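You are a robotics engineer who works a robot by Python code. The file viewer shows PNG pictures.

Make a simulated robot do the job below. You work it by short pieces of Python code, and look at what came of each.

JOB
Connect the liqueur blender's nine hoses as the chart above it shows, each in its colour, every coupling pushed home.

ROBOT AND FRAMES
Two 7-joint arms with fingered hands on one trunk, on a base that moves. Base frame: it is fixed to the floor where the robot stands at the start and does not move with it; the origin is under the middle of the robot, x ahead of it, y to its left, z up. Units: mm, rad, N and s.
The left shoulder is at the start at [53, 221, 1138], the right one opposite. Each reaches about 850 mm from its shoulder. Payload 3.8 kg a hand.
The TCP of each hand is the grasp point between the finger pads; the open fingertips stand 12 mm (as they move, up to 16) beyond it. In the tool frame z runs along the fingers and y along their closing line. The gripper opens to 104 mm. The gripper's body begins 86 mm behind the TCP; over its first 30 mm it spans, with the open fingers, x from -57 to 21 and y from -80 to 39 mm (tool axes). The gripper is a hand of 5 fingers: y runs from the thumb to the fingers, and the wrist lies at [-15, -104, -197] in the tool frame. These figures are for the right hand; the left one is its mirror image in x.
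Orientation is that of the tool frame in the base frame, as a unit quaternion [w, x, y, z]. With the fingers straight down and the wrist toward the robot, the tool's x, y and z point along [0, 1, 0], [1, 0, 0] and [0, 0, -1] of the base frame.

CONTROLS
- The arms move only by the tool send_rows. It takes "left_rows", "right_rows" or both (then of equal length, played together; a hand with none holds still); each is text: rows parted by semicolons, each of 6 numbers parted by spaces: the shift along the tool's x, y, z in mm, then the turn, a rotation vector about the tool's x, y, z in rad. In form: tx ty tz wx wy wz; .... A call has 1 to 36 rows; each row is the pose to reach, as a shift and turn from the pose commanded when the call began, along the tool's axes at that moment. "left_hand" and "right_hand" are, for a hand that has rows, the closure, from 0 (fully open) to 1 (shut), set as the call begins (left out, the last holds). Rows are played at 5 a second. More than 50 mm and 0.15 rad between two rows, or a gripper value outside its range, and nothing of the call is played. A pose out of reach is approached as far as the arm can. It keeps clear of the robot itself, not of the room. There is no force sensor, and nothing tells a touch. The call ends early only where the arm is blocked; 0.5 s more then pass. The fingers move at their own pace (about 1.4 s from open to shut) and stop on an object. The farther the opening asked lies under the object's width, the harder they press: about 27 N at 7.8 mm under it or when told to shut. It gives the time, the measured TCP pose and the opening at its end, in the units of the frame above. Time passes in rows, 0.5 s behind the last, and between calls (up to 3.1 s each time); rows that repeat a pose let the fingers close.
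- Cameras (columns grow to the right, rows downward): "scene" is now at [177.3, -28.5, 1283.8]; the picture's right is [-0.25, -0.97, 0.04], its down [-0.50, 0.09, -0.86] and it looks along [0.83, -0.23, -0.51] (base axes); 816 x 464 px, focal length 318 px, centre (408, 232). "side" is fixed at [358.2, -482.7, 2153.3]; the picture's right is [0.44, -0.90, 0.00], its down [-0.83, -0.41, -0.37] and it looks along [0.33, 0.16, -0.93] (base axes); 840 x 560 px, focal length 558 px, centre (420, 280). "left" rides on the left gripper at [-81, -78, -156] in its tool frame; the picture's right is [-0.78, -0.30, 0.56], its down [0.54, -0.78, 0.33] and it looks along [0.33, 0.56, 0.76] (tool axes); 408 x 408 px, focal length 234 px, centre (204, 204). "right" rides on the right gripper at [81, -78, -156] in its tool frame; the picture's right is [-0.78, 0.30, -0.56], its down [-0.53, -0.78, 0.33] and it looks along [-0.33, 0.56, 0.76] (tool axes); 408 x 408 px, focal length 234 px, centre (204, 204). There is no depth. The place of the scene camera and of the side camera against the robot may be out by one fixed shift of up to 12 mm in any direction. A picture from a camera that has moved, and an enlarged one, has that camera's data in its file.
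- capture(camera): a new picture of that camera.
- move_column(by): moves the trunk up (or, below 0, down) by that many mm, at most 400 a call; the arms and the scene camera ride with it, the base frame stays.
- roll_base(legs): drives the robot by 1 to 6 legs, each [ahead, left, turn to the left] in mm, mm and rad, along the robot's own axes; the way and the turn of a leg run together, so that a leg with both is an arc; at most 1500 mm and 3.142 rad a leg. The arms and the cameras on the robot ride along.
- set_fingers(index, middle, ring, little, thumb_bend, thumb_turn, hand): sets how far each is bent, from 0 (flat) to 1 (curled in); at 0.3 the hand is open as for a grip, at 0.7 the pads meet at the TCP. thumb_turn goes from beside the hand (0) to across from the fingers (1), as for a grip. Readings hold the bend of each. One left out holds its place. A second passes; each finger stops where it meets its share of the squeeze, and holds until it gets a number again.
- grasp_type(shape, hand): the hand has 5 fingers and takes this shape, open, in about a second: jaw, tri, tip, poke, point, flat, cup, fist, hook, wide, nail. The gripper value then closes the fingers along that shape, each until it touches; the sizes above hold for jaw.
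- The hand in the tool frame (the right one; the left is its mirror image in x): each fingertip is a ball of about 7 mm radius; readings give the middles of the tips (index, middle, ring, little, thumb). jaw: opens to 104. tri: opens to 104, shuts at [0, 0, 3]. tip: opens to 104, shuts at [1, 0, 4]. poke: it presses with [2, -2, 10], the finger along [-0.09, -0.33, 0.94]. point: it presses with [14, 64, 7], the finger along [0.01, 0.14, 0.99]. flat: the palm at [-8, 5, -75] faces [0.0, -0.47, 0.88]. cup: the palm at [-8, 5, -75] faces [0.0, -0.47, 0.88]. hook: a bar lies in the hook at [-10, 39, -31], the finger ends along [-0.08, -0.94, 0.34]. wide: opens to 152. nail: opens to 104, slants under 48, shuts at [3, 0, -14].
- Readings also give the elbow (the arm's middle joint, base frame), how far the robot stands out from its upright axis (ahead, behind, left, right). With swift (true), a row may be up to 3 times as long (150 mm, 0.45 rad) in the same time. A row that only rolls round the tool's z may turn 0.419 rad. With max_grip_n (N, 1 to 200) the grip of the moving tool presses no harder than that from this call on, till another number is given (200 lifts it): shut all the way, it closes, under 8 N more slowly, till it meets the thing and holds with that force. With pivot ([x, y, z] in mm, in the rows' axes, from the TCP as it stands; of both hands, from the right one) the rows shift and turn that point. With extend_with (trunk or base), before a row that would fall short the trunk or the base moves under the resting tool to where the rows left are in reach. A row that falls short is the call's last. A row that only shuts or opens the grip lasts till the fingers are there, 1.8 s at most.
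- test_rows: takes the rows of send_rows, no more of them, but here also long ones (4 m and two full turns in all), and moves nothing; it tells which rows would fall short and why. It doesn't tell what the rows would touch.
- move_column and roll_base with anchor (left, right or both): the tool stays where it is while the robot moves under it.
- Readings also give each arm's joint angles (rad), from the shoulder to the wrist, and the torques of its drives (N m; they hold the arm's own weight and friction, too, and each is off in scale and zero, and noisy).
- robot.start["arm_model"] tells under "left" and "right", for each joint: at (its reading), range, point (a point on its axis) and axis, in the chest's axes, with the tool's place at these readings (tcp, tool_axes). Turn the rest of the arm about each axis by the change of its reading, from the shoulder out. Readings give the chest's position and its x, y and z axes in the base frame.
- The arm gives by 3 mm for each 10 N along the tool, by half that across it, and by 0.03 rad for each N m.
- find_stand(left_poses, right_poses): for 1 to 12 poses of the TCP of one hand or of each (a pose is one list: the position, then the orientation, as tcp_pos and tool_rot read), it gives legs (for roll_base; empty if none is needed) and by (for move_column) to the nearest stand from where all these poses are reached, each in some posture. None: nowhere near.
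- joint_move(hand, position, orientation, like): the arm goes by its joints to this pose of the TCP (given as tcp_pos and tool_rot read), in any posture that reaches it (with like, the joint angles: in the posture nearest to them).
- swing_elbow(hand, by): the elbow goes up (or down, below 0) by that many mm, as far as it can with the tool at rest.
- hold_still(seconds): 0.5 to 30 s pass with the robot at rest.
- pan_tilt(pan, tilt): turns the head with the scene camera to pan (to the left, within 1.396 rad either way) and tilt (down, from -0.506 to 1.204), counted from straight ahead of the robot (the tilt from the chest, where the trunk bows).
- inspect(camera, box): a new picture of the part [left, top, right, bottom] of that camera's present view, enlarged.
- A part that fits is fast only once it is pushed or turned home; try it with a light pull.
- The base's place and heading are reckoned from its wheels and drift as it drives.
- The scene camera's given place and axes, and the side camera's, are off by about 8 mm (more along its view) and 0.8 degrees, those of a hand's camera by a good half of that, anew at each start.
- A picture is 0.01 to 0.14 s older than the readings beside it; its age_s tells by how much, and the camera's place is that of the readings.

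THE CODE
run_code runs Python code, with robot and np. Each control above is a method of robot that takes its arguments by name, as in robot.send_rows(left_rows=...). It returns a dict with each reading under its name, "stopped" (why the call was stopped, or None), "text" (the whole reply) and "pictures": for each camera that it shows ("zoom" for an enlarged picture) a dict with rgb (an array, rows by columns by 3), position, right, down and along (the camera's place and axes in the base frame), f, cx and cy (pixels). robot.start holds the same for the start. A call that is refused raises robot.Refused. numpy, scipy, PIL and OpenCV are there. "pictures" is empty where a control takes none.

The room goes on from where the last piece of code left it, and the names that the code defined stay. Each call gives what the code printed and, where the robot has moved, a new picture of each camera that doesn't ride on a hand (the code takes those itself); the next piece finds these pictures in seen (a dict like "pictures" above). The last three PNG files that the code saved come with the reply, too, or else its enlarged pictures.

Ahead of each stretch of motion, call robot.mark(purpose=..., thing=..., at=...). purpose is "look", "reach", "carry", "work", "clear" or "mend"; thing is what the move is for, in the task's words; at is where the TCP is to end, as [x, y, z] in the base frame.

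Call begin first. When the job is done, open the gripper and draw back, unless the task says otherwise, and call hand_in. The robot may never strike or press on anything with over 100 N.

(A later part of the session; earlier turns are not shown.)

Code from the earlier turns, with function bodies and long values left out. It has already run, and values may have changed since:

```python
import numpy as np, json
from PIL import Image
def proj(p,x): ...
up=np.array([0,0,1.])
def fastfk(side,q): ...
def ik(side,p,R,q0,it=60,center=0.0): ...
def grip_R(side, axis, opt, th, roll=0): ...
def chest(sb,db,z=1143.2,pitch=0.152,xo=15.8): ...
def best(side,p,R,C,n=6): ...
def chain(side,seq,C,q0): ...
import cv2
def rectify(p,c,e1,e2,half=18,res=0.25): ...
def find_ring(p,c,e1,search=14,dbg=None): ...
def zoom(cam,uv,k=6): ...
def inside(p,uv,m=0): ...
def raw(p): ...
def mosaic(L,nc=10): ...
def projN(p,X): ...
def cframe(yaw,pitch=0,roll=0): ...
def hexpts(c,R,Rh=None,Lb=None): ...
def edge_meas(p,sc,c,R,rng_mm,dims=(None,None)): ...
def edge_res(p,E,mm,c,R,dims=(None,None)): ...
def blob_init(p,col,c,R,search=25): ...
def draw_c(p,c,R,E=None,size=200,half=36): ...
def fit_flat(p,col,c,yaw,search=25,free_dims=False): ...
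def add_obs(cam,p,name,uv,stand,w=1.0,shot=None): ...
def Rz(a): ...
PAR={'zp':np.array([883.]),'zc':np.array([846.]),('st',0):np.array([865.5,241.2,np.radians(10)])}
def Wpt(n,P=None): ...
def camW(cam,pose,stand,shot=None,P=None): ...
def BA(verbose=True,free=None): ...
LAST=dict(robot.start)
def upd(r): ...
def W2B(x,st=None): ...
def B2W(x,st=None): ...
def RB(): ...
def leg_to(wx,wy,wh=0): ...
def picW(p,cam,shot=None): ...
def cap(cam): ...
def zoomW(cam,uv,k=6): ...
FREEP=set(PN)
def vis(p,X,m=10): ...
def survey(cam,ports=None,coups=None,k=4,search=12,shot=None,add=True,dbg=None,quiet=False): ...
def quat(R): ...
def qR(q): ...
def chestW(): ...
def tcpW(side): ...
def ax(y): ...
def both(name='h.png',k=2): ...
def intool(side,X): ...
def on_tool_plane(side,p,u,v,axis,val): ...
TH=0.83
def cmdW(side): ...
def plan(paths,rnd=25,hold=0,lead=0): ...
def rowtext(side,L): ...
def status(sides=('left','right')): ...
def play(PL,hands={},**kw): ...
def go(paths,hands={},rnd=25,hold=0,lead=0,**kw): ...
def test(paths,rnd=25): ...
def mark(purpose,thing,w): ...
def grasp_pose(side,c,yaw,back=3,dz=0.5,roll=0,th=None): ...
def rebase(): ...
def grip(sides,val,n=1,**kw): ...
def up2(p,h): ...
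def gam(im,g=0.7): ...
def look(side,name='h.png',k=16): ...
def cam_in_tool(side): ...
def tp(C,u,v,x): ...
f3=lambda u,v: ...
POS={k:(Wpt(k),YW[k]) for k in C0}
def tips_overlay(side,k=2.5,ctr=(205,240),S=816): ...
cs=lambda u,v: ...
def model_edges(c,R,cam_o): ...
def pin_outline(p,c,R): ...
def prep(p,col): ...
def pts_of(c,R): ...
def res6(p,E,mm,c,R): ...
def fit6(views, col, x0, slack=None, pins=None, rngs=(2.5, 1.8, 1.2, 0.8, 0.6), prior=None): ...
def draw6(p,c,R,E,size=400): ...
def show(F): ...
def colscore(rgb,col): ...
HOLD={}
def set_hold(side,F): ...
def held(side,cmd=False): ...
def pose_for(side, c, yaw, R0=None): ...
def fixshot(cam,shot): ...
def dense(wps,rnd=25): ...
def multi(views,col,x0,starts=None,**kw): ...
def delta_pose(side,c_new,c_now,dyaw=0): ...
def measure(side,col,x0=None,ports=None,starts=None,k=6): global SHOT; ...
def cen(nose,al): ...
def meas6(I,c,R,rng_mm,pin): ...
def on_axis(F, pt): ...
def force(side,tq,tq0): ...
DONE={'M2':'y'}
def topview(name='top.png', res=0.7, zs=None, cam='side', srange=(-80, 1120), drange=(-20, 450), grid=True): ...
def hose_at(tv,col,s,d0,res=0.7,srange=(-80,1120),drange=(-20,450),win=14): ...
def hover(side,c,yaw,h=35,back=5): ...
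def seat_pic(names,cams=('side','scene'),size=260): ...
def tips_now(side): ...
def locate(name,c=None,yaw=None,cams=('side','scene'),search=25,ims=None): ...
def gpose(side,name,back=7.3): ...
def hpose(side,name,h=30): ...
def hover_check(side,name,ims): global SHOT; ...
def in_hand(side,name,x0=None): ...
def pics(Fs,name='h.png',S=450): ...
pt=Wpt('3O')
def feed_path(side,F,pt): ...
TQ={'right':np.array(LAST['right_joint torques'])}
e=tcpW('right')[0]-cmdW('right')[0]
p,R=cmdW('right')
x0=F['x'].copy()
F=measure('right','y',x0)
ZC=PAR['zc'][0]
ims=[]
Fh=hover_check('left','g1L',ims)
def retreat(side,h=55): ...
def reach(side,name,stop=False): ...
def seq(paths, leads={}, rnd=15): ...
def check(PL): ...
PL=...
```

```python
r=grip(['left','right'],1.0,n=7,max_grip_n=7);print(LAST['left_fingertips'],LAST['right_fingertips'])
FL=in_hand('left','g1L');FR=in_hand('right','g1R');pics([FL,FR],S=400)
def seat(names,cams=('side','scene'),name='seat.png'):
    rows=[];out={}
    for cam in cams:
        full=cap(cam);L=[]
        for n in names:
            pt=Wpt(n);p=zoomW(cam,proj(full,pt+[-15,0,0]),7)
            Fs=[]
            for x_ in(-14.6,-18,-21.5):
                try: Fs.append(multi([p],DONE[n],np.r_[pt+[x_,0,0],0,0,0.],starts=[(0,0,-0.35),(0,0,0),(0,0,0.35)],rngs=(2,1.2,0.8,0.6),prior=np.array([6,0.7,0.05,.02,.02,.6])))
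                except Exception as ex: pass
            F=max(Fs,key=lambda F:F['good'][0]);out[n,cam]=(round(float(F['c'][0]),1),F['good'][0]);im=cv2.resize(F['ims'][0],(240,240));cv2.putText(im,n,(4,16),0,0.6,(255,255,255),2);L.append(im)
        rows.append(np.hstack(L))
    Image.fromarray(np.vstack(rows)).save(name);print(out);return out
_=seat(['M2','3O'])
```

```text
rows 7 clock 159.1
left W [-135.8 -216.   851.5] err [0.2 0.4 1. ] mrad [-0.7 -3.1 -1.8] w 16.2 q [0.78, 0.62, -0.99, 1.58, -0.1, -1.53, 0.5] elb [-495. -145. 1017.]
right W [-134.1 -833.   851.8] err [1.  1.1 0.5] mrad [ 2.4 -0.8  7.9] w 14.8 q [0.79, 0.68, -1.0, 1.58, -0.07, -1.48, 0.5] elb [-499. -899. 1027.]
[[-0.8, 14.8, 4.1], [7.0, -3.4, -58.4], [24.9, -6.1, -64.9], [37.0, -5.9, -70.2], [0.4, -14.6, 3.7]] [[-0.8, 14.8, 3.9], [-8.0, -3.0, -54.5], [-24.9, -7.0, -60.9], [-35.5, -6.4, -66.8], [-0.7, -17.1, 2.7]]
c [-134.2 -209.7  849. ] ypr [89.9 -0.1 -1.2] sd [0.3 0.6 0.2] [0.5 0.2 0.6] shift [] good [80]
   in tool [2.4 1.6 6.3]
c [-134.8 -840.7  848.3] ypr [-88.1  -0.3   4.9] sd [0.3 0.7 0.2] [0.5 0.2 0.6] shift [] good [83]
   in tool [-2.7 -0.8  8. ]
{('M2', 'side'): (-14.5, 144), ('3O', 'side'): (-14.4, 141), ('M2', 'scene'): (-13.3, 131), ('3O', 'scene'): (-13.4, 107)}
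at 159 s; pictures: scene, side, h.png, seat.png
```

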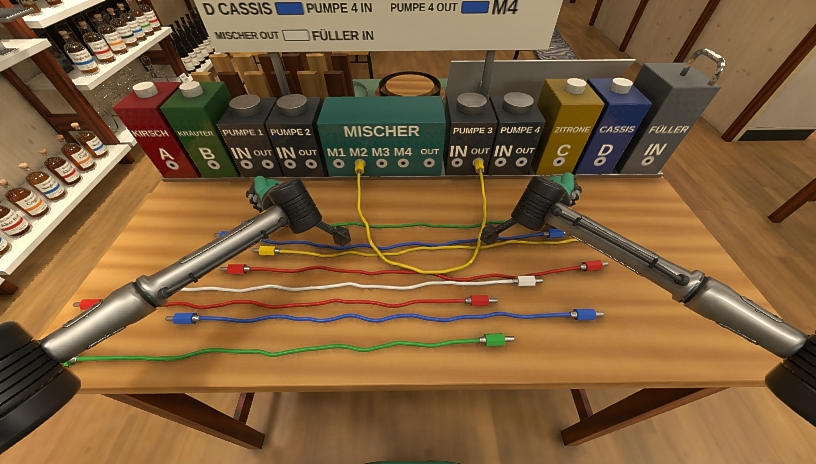

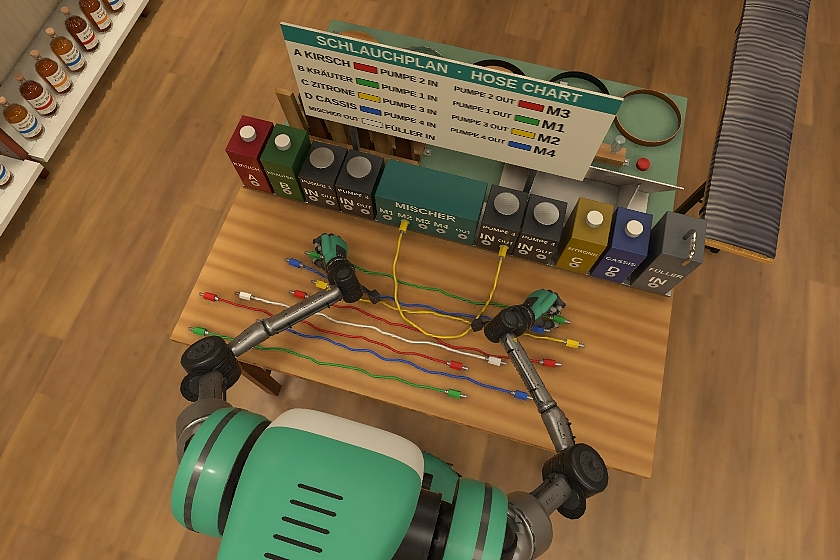

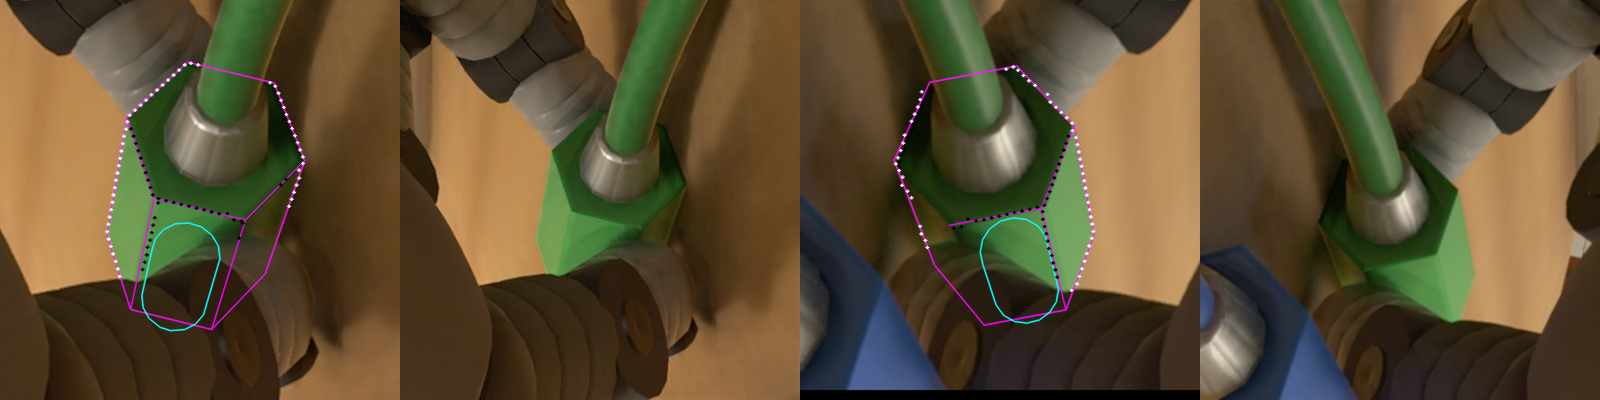

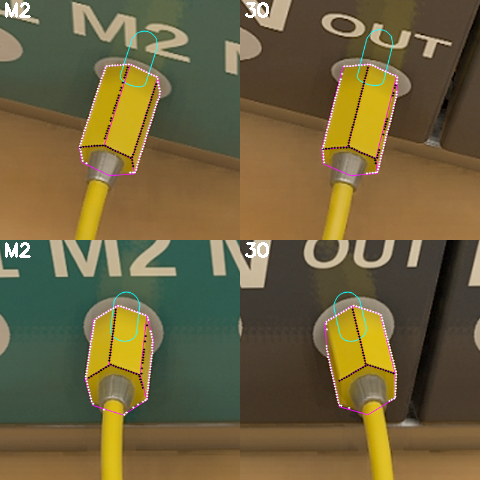

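```python
def lift(side,h=24):
    p,R=cmdW(side);a=R@HOLD[side][1][:,0];a[2]=0;return (p+up*h-7*a,R,14)
def via(side,s,d,h,yawdeg,v=36): return (*pose_for(side,[-d,-s,ZC+h],np.radians(yawdeg)),v)
def pre(side,port,x=-46): return (*pose_for(side,Wpt(port)+[x,0,-1],0),18)
def front(side,port,d=100,h=50): return (*pose_for(side,[-d,Wpt(port)[1],ZC+h],0),30)
path={'left':[lift('left'),front('left','1O',110),pre('left','1O')],
      'right':[lift('right'),via('right',730,165,70,-50),via('right',520,200,70,-15),front('right','M1',140,58),pre('right','M1')]}
PL=plan(path,25)
if check(PL):
    mark('carry','first green hose to PUMPE 1 OUT and M1',path['right'][-1][0])
    r=play(PL,{'left':1.0,'right':1.0},max_grip_n=10);print(LAST['left_fingertips'],LAST['right_fingertips'])
    JOB={'left':('1O','g'),'right':('M1','g')};FF={}
    def meas_job(x0s={},sides=None):
        for s in sides or JOB:
            n,col=JOB[s];pt=Wpt(n);F=measure(s,col,x0s.get(s));FF[s]=F;set_hold(s,F)
            print('  ',n,'centre-port',F['c']-pt,'nose',F['c']+26*F['R'][:,0]-pt,'on axis',on_axis(F,pt))
        pics([FF[s] for s in sides or JOB],S=400)
    meas_job()
```

```text
26 rows: every row is in reach
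rows 26 clock 164.8
left W [ -52.4 -205.3  893.3] err [-0.1  1.   1.1] mrad [-1.5 -0.2  1.4] w 15.8 q [1.08, 0.98, -1.18, 1.22, 2.19, -0.66, -2.18] elb [-510.  -61. 1106.]
right W [ -53.7 -360.6  892.9] err [-0.   1.2 -0.3] mrad [-1.5  2.5 -0.4] w 0.0 q [1.21, 0.02, -1.37, 1.0, 0.79, -0.51, -0.71] elb [-400. -712. 1082.]
[[-1.2, 13.2, 3.7], [7.0, -3.4, -58.4], [24.7, -4.3, -65.2], [37.0, -5.9, -70.2], [-1.3, -12.3, 3.2]] [[7.0, 3.1, 3.5], [-9.4, -2.9, -59.6], [-25.1, -3.5, -64.9], [-38.1, -4.7, -69.9], [-0.7, -4.1, 3.2]]
left ['1I', 'M1', 'MO', '3I', 'C'] [ 0.1  0.1 -0.  -0.8  0.8  0.2] c [ -45.1 -206.4  889.6] ypr [ 0.9 13.  32.1] sd [0.8 0.4 0.2] [0.4 0.4 0.6] shift [] good [68]
   in tool [2.2 1.1 7.9]
   1O centre-port [-45.1   1.5  -1.1] nose [-19.8   1.9   4.7] on axis [-43.7   0.9  -1.5]
right ['A', '1O', '2I', 'M3'] [-0.1  0.  -0.7  0.7  0.3  0.1] c [ -45.6 -361.4  888.1] ypr [-4.4 -8.1 10.2] sd [5.6 4.3 2.4] [10.8 12.7 25.6] shift [] good [3]
   in tool [-2.  -0.7  9.3]
   M1 centre-port [-45.6   1.3  -2.6] nose [-19.9  -0.7  -6.3] on axis [-50.8  -0.8  -1.2]
at 170 s; pictures: scene, side, h.png
```

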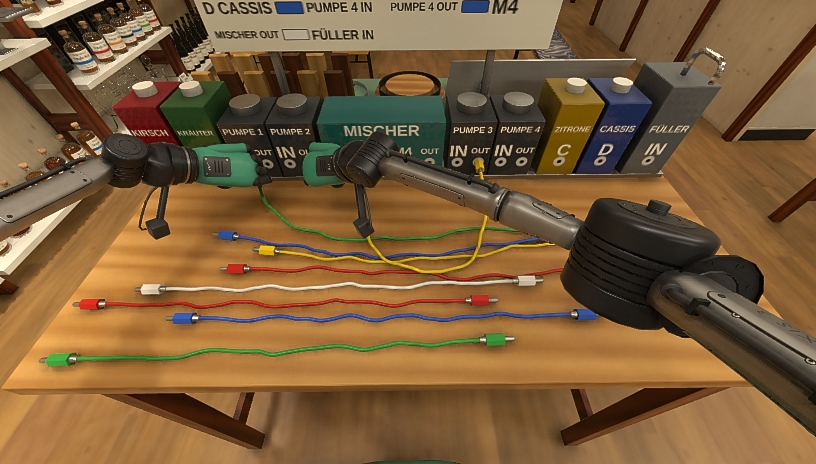

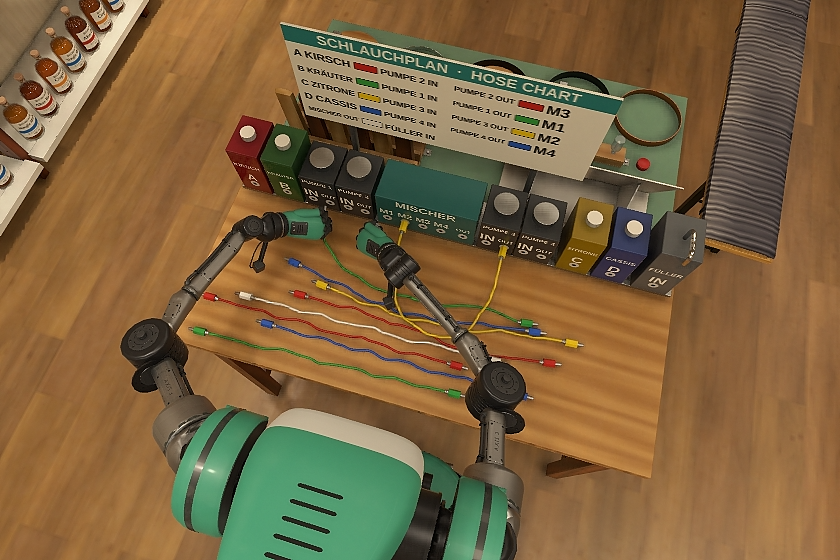

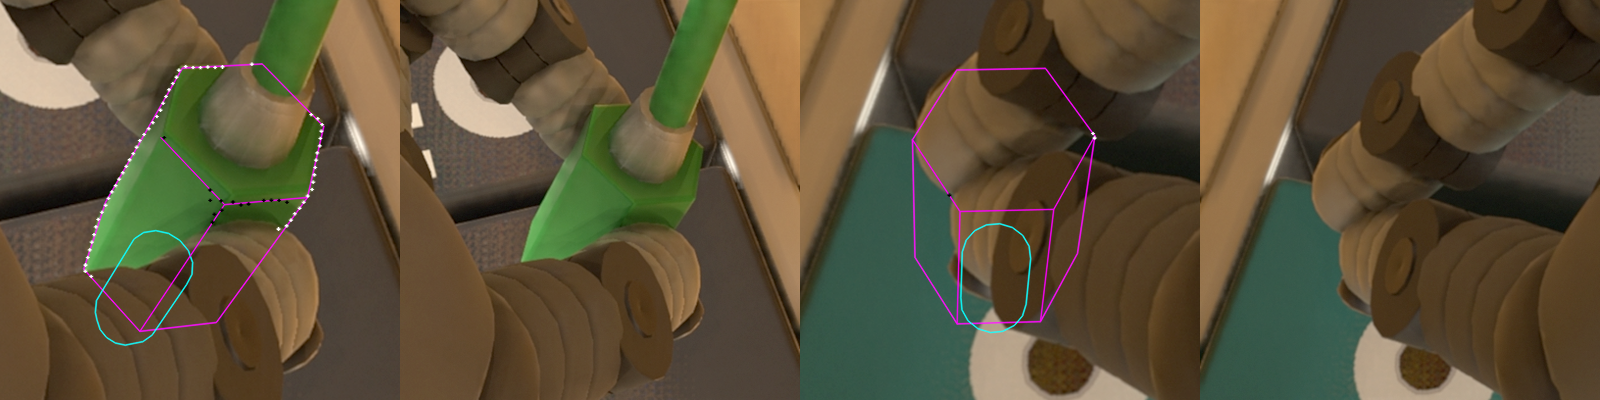

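```python
JOB={'left':('1O','g')}
def feed(sides=None,what=''):
    ws={s:feed_path(s,FF[s],Wpt(JOB[s][0])) for s in sides or JOB};s0=list(ws)[0]
    mark('work',what,ws[s0][-1][0]);r=play(seq(ws,rnd=2))
    for s in ws: TQ[s]=np.array(LAST[s+'_joint torques']);print(s,LAST[s+'_fingertips'][0],LAST[s+'_fingertips'][4])
    x0={}
    for s in ws: x=held(s);x[4]=0;x0[s]=x
    meas_job(x0,list(ws))
meas_job({'left':FF['left']['x']})
feed(what='first green hose, left coupling into PUMPE 1 OUT')
tv=topview(srange=(100,1000),drange=(-20,400),res=0.6)
```

```text
left ['1I', 'M1', '3I', 'C', 'D'] [ 0.2  0.1 -0.1 -0.5  0.7 -0.5] c [ -44.7 -205.9  890.8] ypr [ 5.  19.9 30.2] sd [0.8 0.4 0.3] [0.7 0.5 0.5] shift [] good [93]
   in tool [3.4 0.7 7.4]
   1O centre-port [-44.7   2.    0.1] nose [-20.4   4.1   9. ] on axis [-41.3   0.4  -0.8]
rows 9 clock 176.9
left W [ -30.6 -206.4  892.1] err [-1.5  1.2  0. ] mrad [-3.   6.2  4.8] w 15.2 q [1.12, 0.85, -1.13, 0.98, 2.22, -0.83, -2.32] elb [-480.  -90. 1102.]
left [-1.1, 14.5, 3.9] [-1.3, -12.3, 3.2]
left ['1I', 'M1', 'C', 'D', 'F'] [-0.1 -0.3  0.3 -0.5  0.2 -0.2] c [ -26.4 -207.7  888.3] ypr [ 1.   5.6 28.9] sd [1.  0.8 0.4] [0.9 0.4 0.6] shift [] good [71]
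   in tool [0.1 1.  5.7]
   1O centre-port [-26.4   0.1  -2.4] nose [-0.5  0.6  0.1] on axis [-28.   1.  -2.]
at 177 s; pictures: scene, side, h.png, top.png
```

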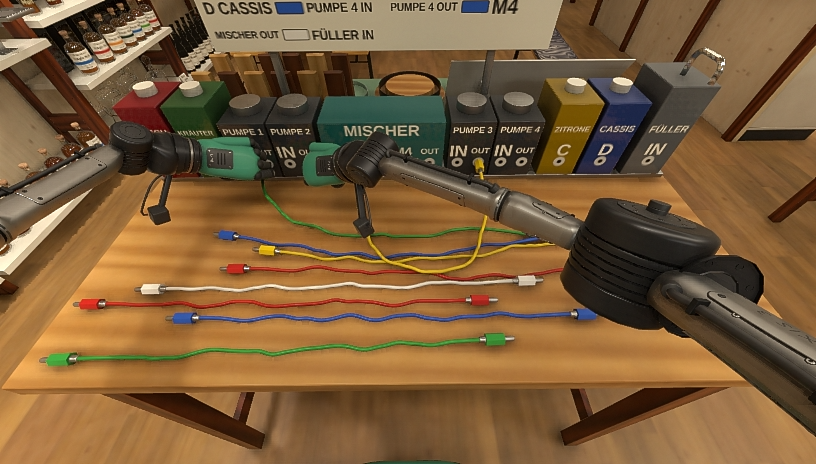

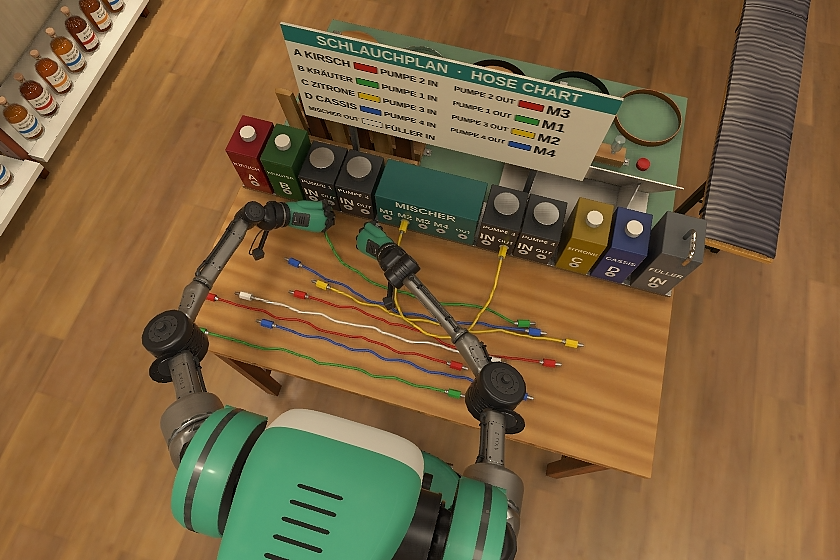

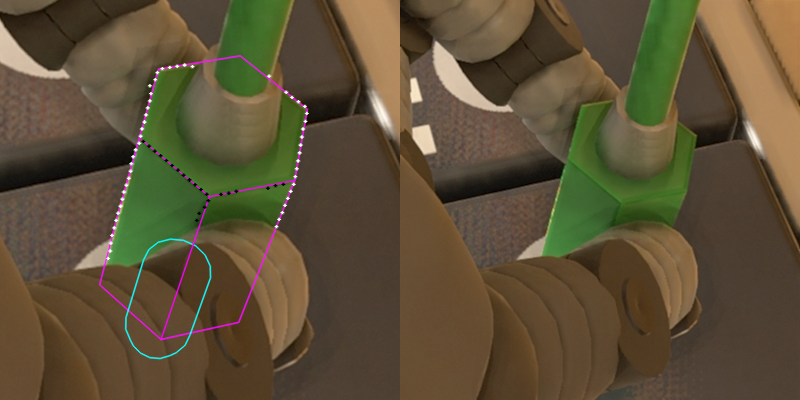

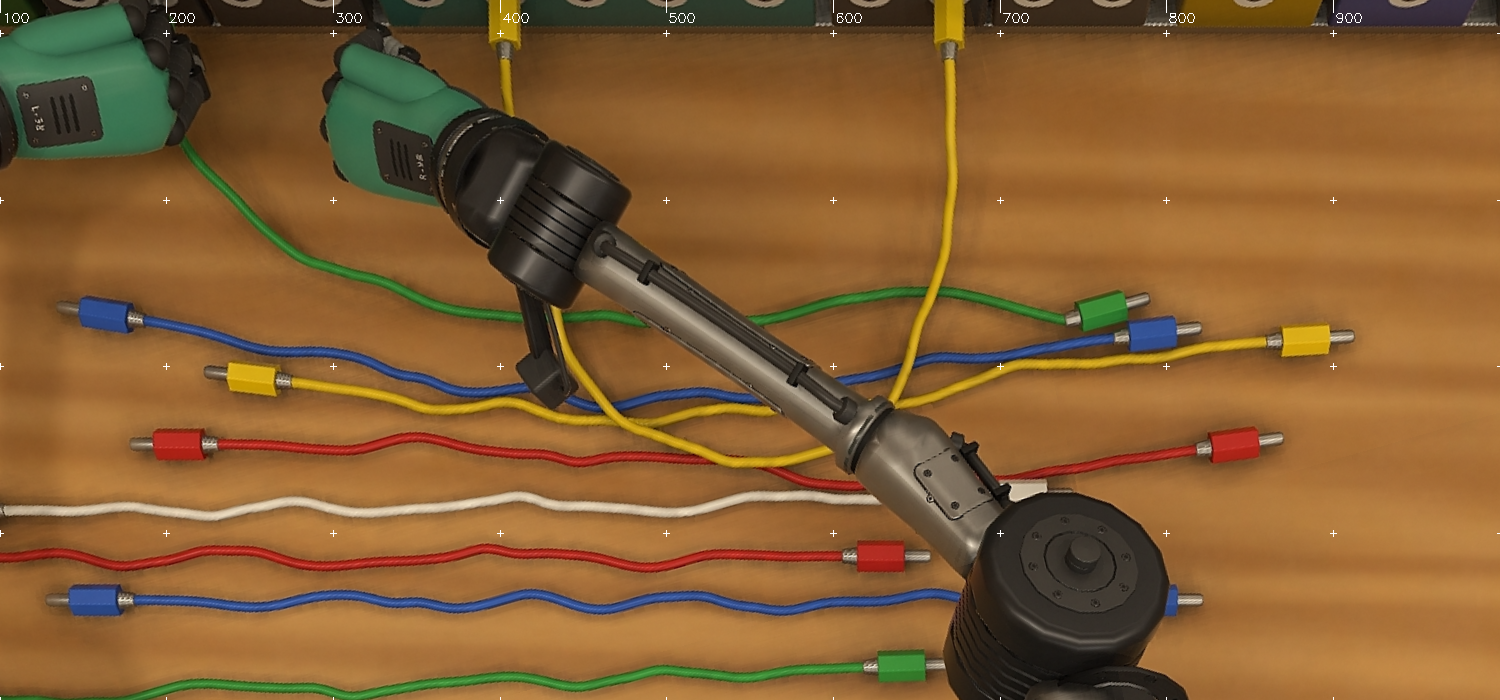

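```python
def push(sides=None,what='',over=11.0):
    ws={};back={}
    for s in sides or JOB:
        F=FF[s];pt=Wpt(JOB[s][0]);p,R=cmdW(s);e=tcpW(s)[0]-p;d=pt-F['c'];dx=-14.6-(F['c'][0]-pt[0])+e[0]
        lat=np.array([0,np.clip(d[1],-2,2)*0.8,np.clip(d[2],-5,5)])
        ws[s]=[(p+lat+[min(3,dx),0,0],R,3),(p+lat+[dx+over,0,0],R,4.5)]
    s0=list(ws)[0];mark('work',what,ws[s0][-1][0])
    PL=plan(ws,2,lead=1);r=play(PL,{s:1.0 for s in ws},max_grip_n=26)
    for s in ws:
        e=tcpW(s)[0]-cmdW(s)[0];p,R=cmdW(s);print(s,'force',force(s,LAST[s+'_joint torques'],TQ[s]),LAST[s+'_fingertips'][0],LAST[s+'_fingertips'][4]);back[s]=[(p+[min(e[0],0)-1.5,0,0],R,8)]
    r=go(back)
    x0={}
    for s in ws: x=held(s);x[:3]=Wpt(JOB[s][0])+[-15,0,0];x[3:5]=0;x0[s]=x
    meas_job(x0,list(ws))
push(what='first green hose, left coupling into PUMPE 1 OUT')
ims=[];locate('g1R',[-166,-761,ZC],np.radians(-72),ims=ims,cams=('side',));locate('b1R',[-180,-792,ZC],np.radians(-84),ims=ims,cams=('side',));locate('b1L',[-168,-162,ZC],np.radians(80),ims=ims)
Image.fromarray(np.hstack(ims)).save('c.png')
```

```text
rows 7 clock 178.8
left W [ -17.4 -205.1  893.7] err [-9.6  2.6 -0.8] mrad [ 1.9 12.7 -4.4] w 14.2 q [1.16, 0.76, -1.12, 0.83, 2.2, -0.9, -2.36] elb [-460. -111. 1103.]
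left force [22.8 -1.5 -5.2] [-2.1, 14.0, 2.1] [-3.2, -10.7, 2.2]
rows 2 clock 179.5
left W [ -18.9 -207.5  893.8] err [-0.   0.2 -0.7] mrad [2.8 3.6 0.9] w 13.9 q [1.14, 0.8, -1.11, 0.9, 2.2, -0.86, -2.34] elb [-468. -106. 1102.]
left ['1I', '2O', 'M1', 'F'] [ 0.1  0.4  0.1 -0.6  0.6  0.4] c [ -15.3 -207.4  890.8] ypr [ 1.   0.4 31.3] sd [0.9 0.7 0.3] [0.8 0.5 0.7] shift [] good [75]
   in tool [ 0.2 -0.4  4.6]
   1O centre-port [-15.3   0.5   0.1] nose [10.6  0.9  0.3] on axis [-14.6   0.1  -0.1]
g1R side [-166.6 -758.5  848.9] -77.1 [185]
b1R side [-180.8 -790.   848.9] -83.0 [166]
b1L side [-169.4 -165.3  848.9] 80.8 [191]
b1L scene [-167.4 -165.2  848.9] 81.3 [153]
at 180 s; pictures: scene, side, h.png, c.png
```

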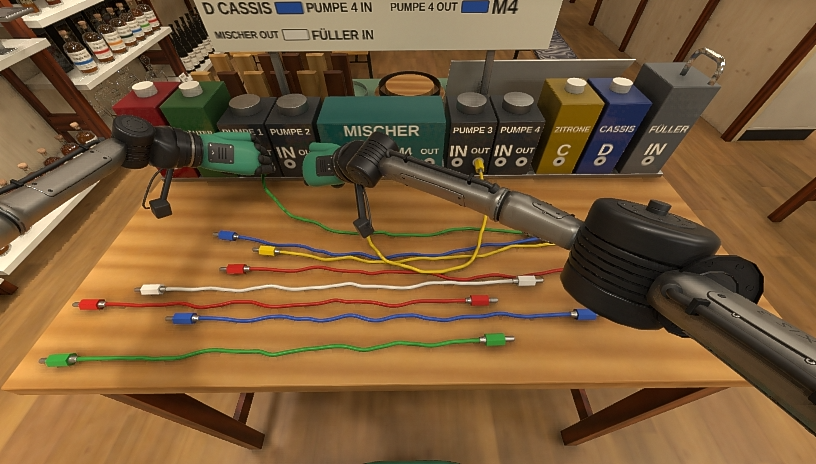

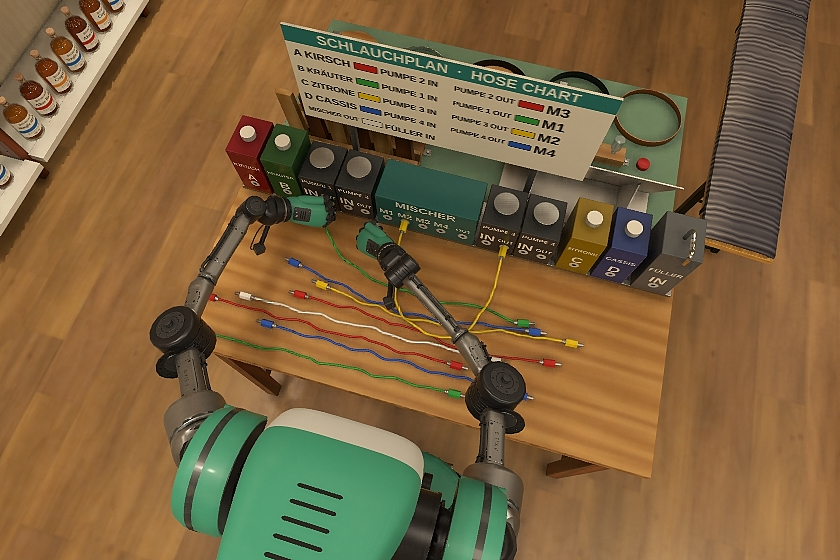

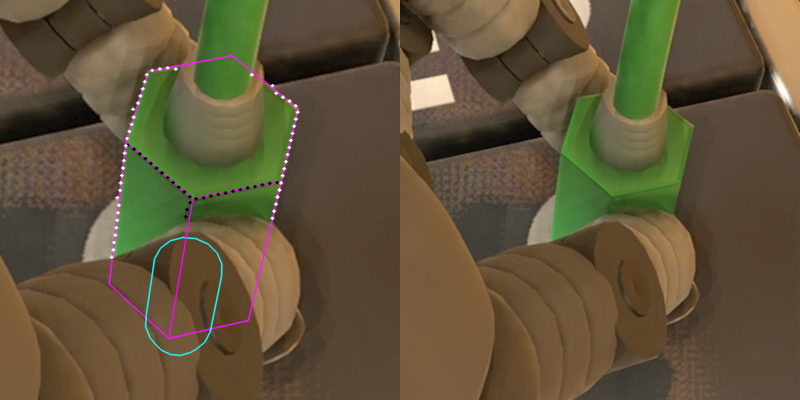

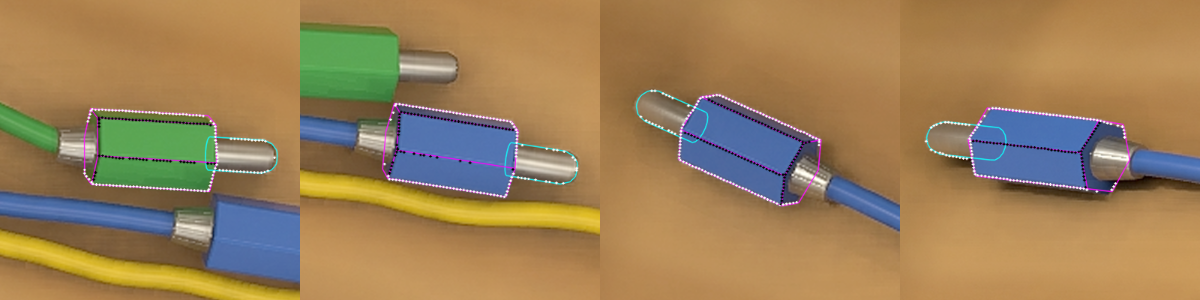

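```python
FREEP.discard('1O');DONE['1O']='g'
ROLL={'left':np.radians(5),'right':-np.radians(5)};ZG={'left':851.7,'right':851.9}
def gpose(side,name,back=7.3):
    c,yaw=POS[name];R=grip_R(side,ax(yaw),'B',TH,ROLL[side]);p=c-back*ax(yaw);p[2]=ZG[side];return p,R
def lat(side,name): yaw=POS[name][1];return ax(yaw+(np.pi/2 if side=='right' else -np.pi/2))   # toward the index side
gp,gR=gpose('right','g1R');n_=lat('right','g1R');p,R=cmdW('right')
pathR=[(p+[-60,-15,45],Rz(-0.1)@R,30),(np.array([-165,-600,925.]),Rz(-0.9)@R,42),(gp+up*34+n_*1,gR,40),(gp+up*4+n_*2,gR,10)]
hL=hpose('left','b1L',55)
PL={'right':plan({'right':pathR},15)['right']};PL['left']=[cmdW('left')]*2+plan({'left':retreat('left')+[(*hL,35)]},15)['left']
n=max(map(len,PL.values()));PL={s:L+[L[-1]]*(n-len(L)) for s,L in PL.items()}
if check(PL):
    mark('mend','first green hose, right coupling',gp)
    r=play(PL,{'left':1-30/104,'right':1-30/104},max_grip_n=7)
    z,s1=look('right',k=10)
```

```text
20 rows: every row is in reach
rows 20 clock 183.9
right W [-164.2 -747.9  855. ] err [ 2.1  3.  -0.9] mrad [-2.8 -0.2  2.6] w 28.3 q [0.81, 0.64, -1.11, 1.75, -0.02, -1.55, 0.4] elb [-497. -888. 1025.]
left W [-169.8 -175.   905.2] err [ 1.4  1.4 -1.5] mrad [ 0.1 -4.  -0.2] w 31.3 q [1.08, 1.0, -1.31, 1.89, 0.26, -1.47, 0.51] elb [-512.  -61. 1109.]
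at 184 s; pictures: scene, side, h.png
```

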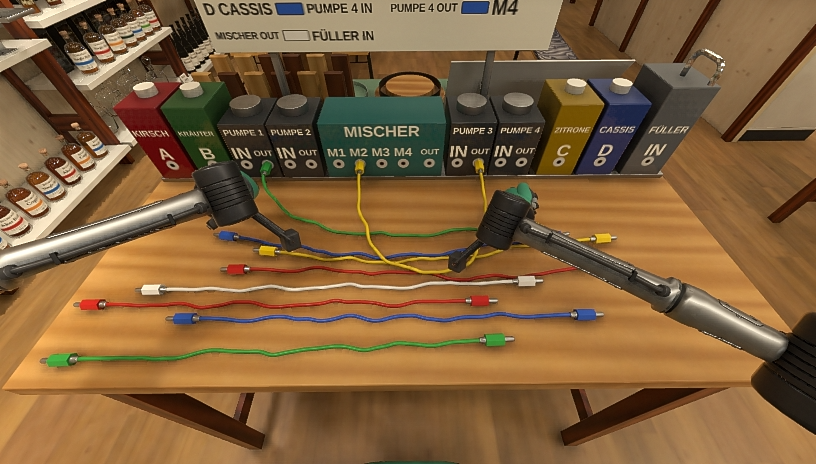

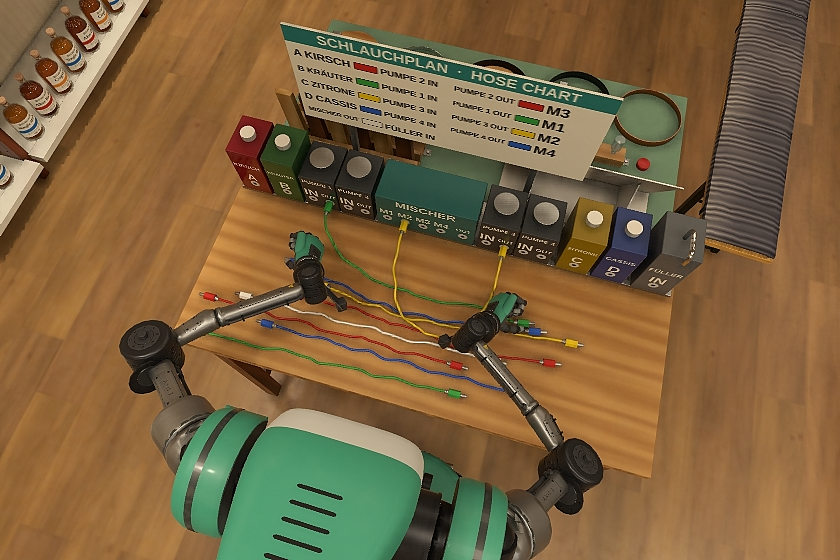

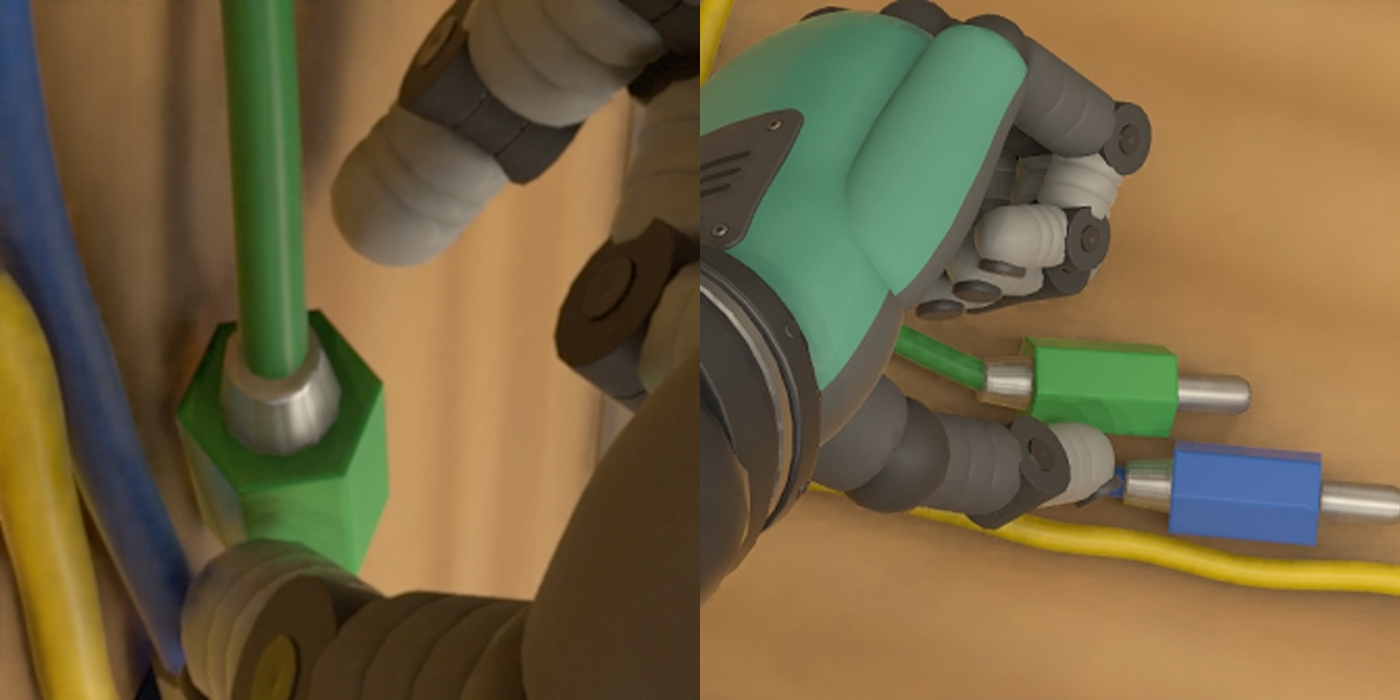

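```python
p,R=cmdW('right');q=p+n_*9;q[2]=ZG['right']
mark('mend','first green hose, right coupling',q)
r=go({'right':[(p+n_*11,R,6),(q,R,3)]},rnd=1)
def close(sides):
    PL={s:[(cmdW(s)[0]-up*0.9*min(1,(i+1)/4),cmdW(s)[1]) for i in range(7)] for s in sides}
    r=play(PL,{s:1.0 for s in sides},max_grip_n=7)
    for s in sides: print(s,LAST[s+'_fingertips'][0],LAST[s+'_fingertips'][4])
close(['right'])
POS['g1R']=(POS['g1R'][0]+n_*10,POS['g1R'][1])
FR=in_hand('right','g1R');pics([FR])
def rel(side,F):
    # height of each tip over the hexagon's axis, and the hexagon's roll against the closing line
    t,R=tcpW(side);T=[t+R@np.array(LAST[side+'_fingertips'][i]) for i in(0,4)];Q=cframe(*F['x'][3:5]);L=[Q.T@(x-F['c']) for x in T]
    d=L[0]-L[1];line=np.degrees(np.arctan(d[2]/d[1]));print(side,'index',L[0],'thumb',L[1],'roll vs line %.0f'%((np.degrees(F['x'][5])-line+30)%60-30))
rel('right',FR)
```

```text
rows 4 clock 185.0
right W [-155.5 -748.3  853.2] err [2.1 0.6 1.3] mrad [-2.8 -0.2  2.6] w 31.2 q [0.82, 0.63, -1.1, 1.71, -0.02, -1.52, 0.39] elb [-492. -885. 1023.]
rows 7 clock 187.5
right W [-155.9 -748.5  851.8] err [1.6 0.4 0.8] mrad [-4.8 -1.   0.9] w 6.0 q [0.82, 0.62, -1.1, 1.71, -0.03, -1.53, 0.39] elb [-492. -885. 1023.]
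right [1.3, 10.4, 5.5] [-3.7, -17.5, 4.3]
c [-158.5 -758.6  849.3] ypr [-72.6  -0.1   0.3] sd [0.4 0.5 0.2] [0.4 0.2 0.5] shift [] good [78]
   in tool [-4.  -4.5  8.8]
right index [-4.8 15.2 -3. ] thumb [ -4.5 -12.3   3.9] roll vs line 14
at 188 s; pictures: scene, side, h.png
```

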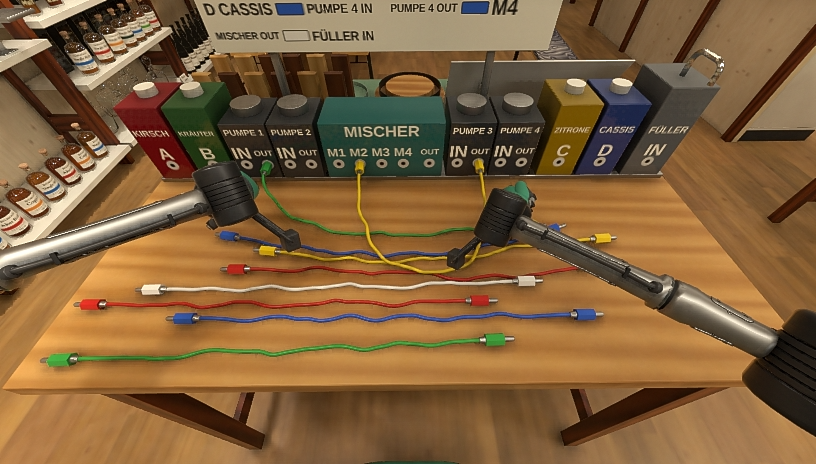

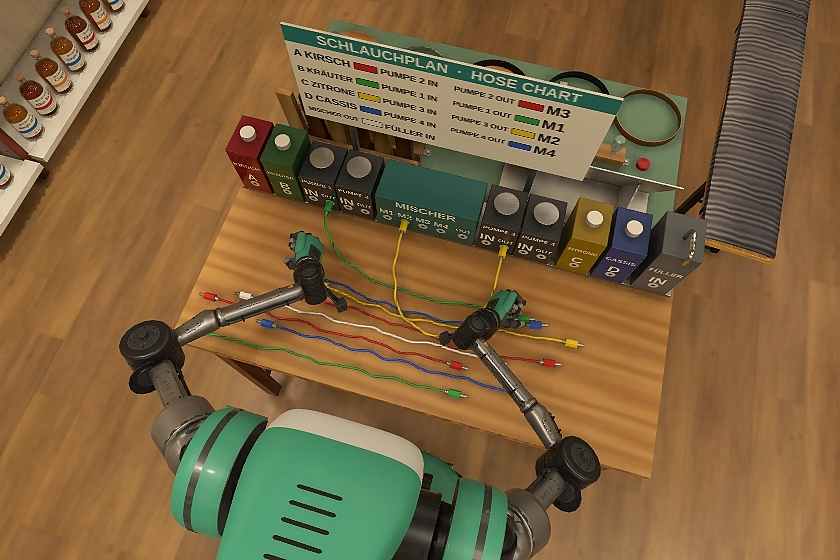

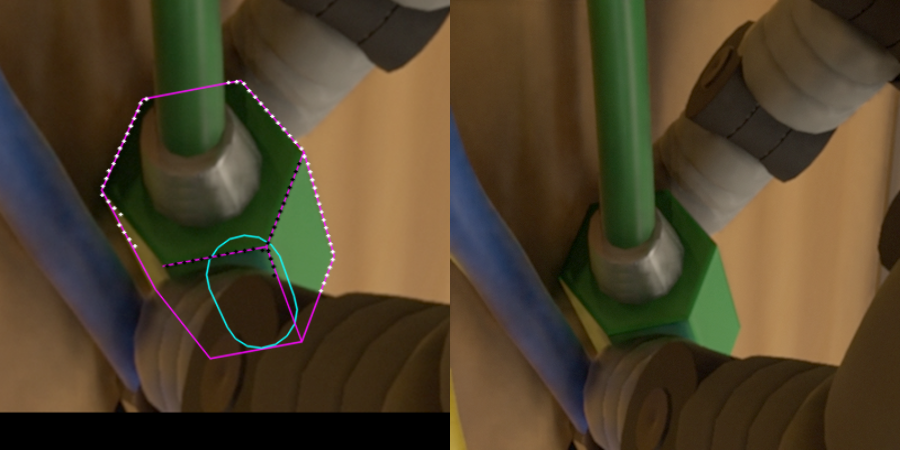

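```python
w=lift('right',22);mark('carry','first green hose, right coupling to M1',w[0])
r=go({'right':[(w[0],w[1],7)]},{'right':1.0},max_grip_n=10)
FR=in_hand('right','g1R',held('right'));pics([FR]);rel('right',FR);print(LAST['right_fingertips'])
```

```text
rows 4 clock 188.8
right W [-158.2 -742.3  872.8] err [ 1.4 -0.1 -0.2] mrad [-2.8 -0.2  2.6] w 0.1 q [0.83, 0.62, -1.09, 1.76, -0.01, -1.58, 0.37] elb [-487. -883. 1026.]
c [-159.3 -751.9  871.6] ypr [-76.2   6.6   6.9] sd [4.  5.8 4.8] [10.5 13.7  9.3] shift [] good [4]
   in tool [-5.  -3.1  7.7]
right index [-7.3  7.1 -2.2] thumb [-5.6 -4.6  0.2] roll vs line 19
[[1.5, 4.2, 4.1], [-7.3, -4.2, -47.9], [-25.3, -6.8, -56.3], [-36.1, -7.6, -62.7], [-0.7, -7.7, 4.2]]
at 189 s; pictures: scene, side, h.png
```

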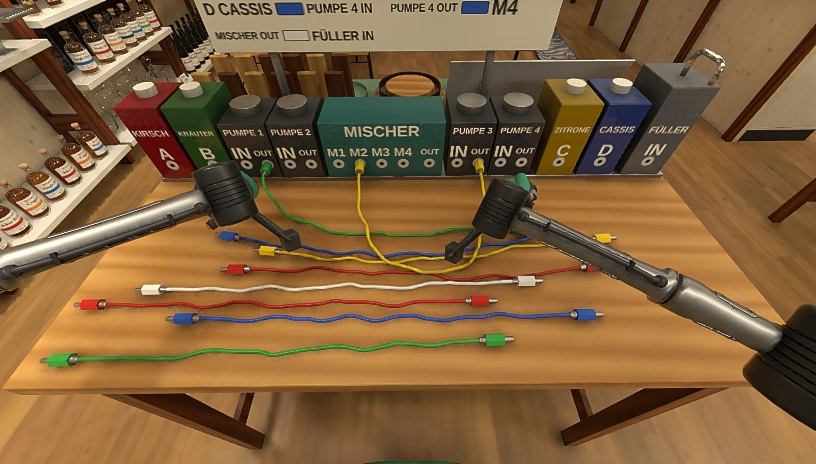

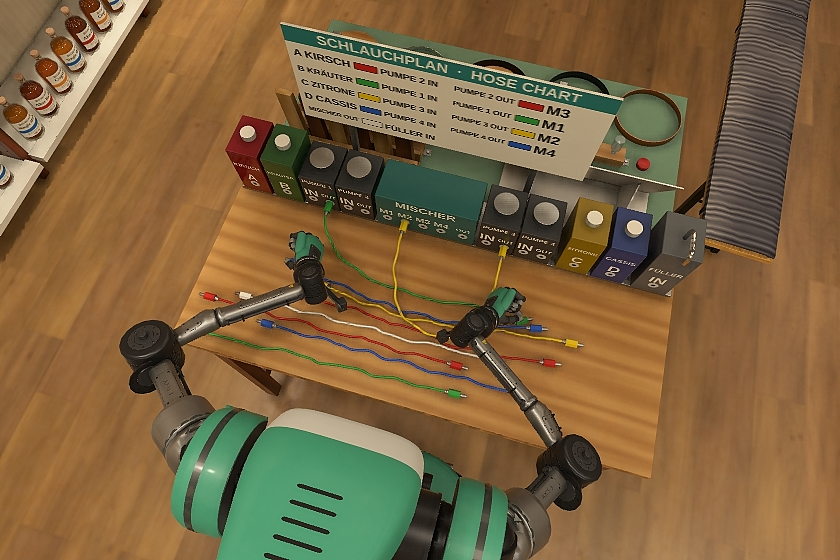

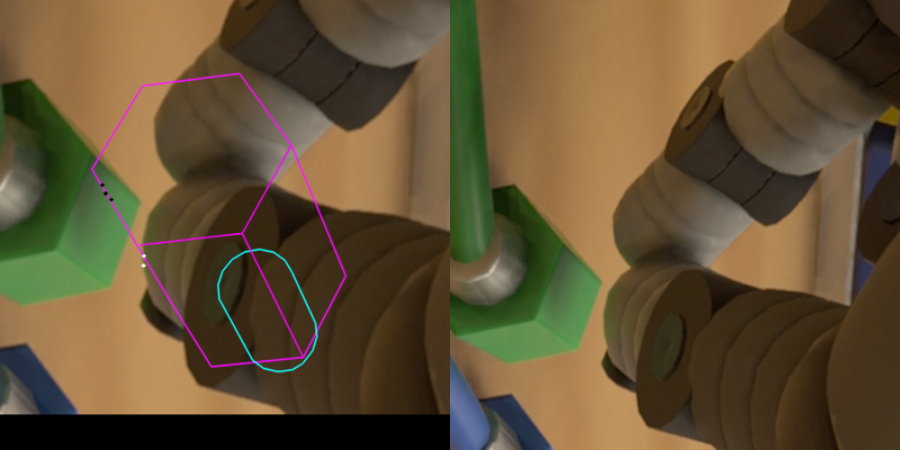

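```python
mark('mend','first green hose, right coupling',cmdW('right')[0])
r=grip(['right'],1-30/104,n=5);print(LAST['right_fingertips'],LAST['left_fingertips'])
out=[];ZZ={}
for s in('left','right'):
    z,im=tips_overlay(s,k=4,ctr=(204,246),S=816);out.append(im);ZZ[s]=z
Image.fromarray(np.hstack(out)).save('h.png')
ims=[];locate('g1R',[-158,-760,ZC],np.radians(-72),ims=ims,cams=('side',));locate('b1R',[-168,-792,ZC],np.radians(-75),ims=ims,cams=('side',))
s1=zoomW('side',proj(cap('side'),POS['g1R'][0]),10);Image.fromarray(gam(s1['rgb'])).save('s.png')
```

```text
rows 5 clock 190.7
right W [-158.  -742.2  872.8] err [ 1.7  0.  -0.2] mrad [-3.6  0.4  0.4] w 31.0 q [0.83, 0.62, -1.09, 1.76, -0.01, -1.58, 0.37] elb [-487. -885. 1027.]
[[0.2, 22.1, 4.0], [-7.8, -4.5, -46.8], [-24.8, -7.2, -55.0], [-36.2, -8.0, -62.4], [0.5, -23.1, 2.8]] [[0.0, 22.1, 4.5], [9.3, -4.5, -47.7], [24.3, -6.8, -56.4], [35.6, -8.7, -61.4], [0.4, -22.3, 2.8]]
g1R side [-162.5 -753.2  848.9] -63.1 [121]
b1R side [-171.6 -791.4  848.9] -78.4 [158]
at 191 s; pictures: scene, side, h.png, s.png
```

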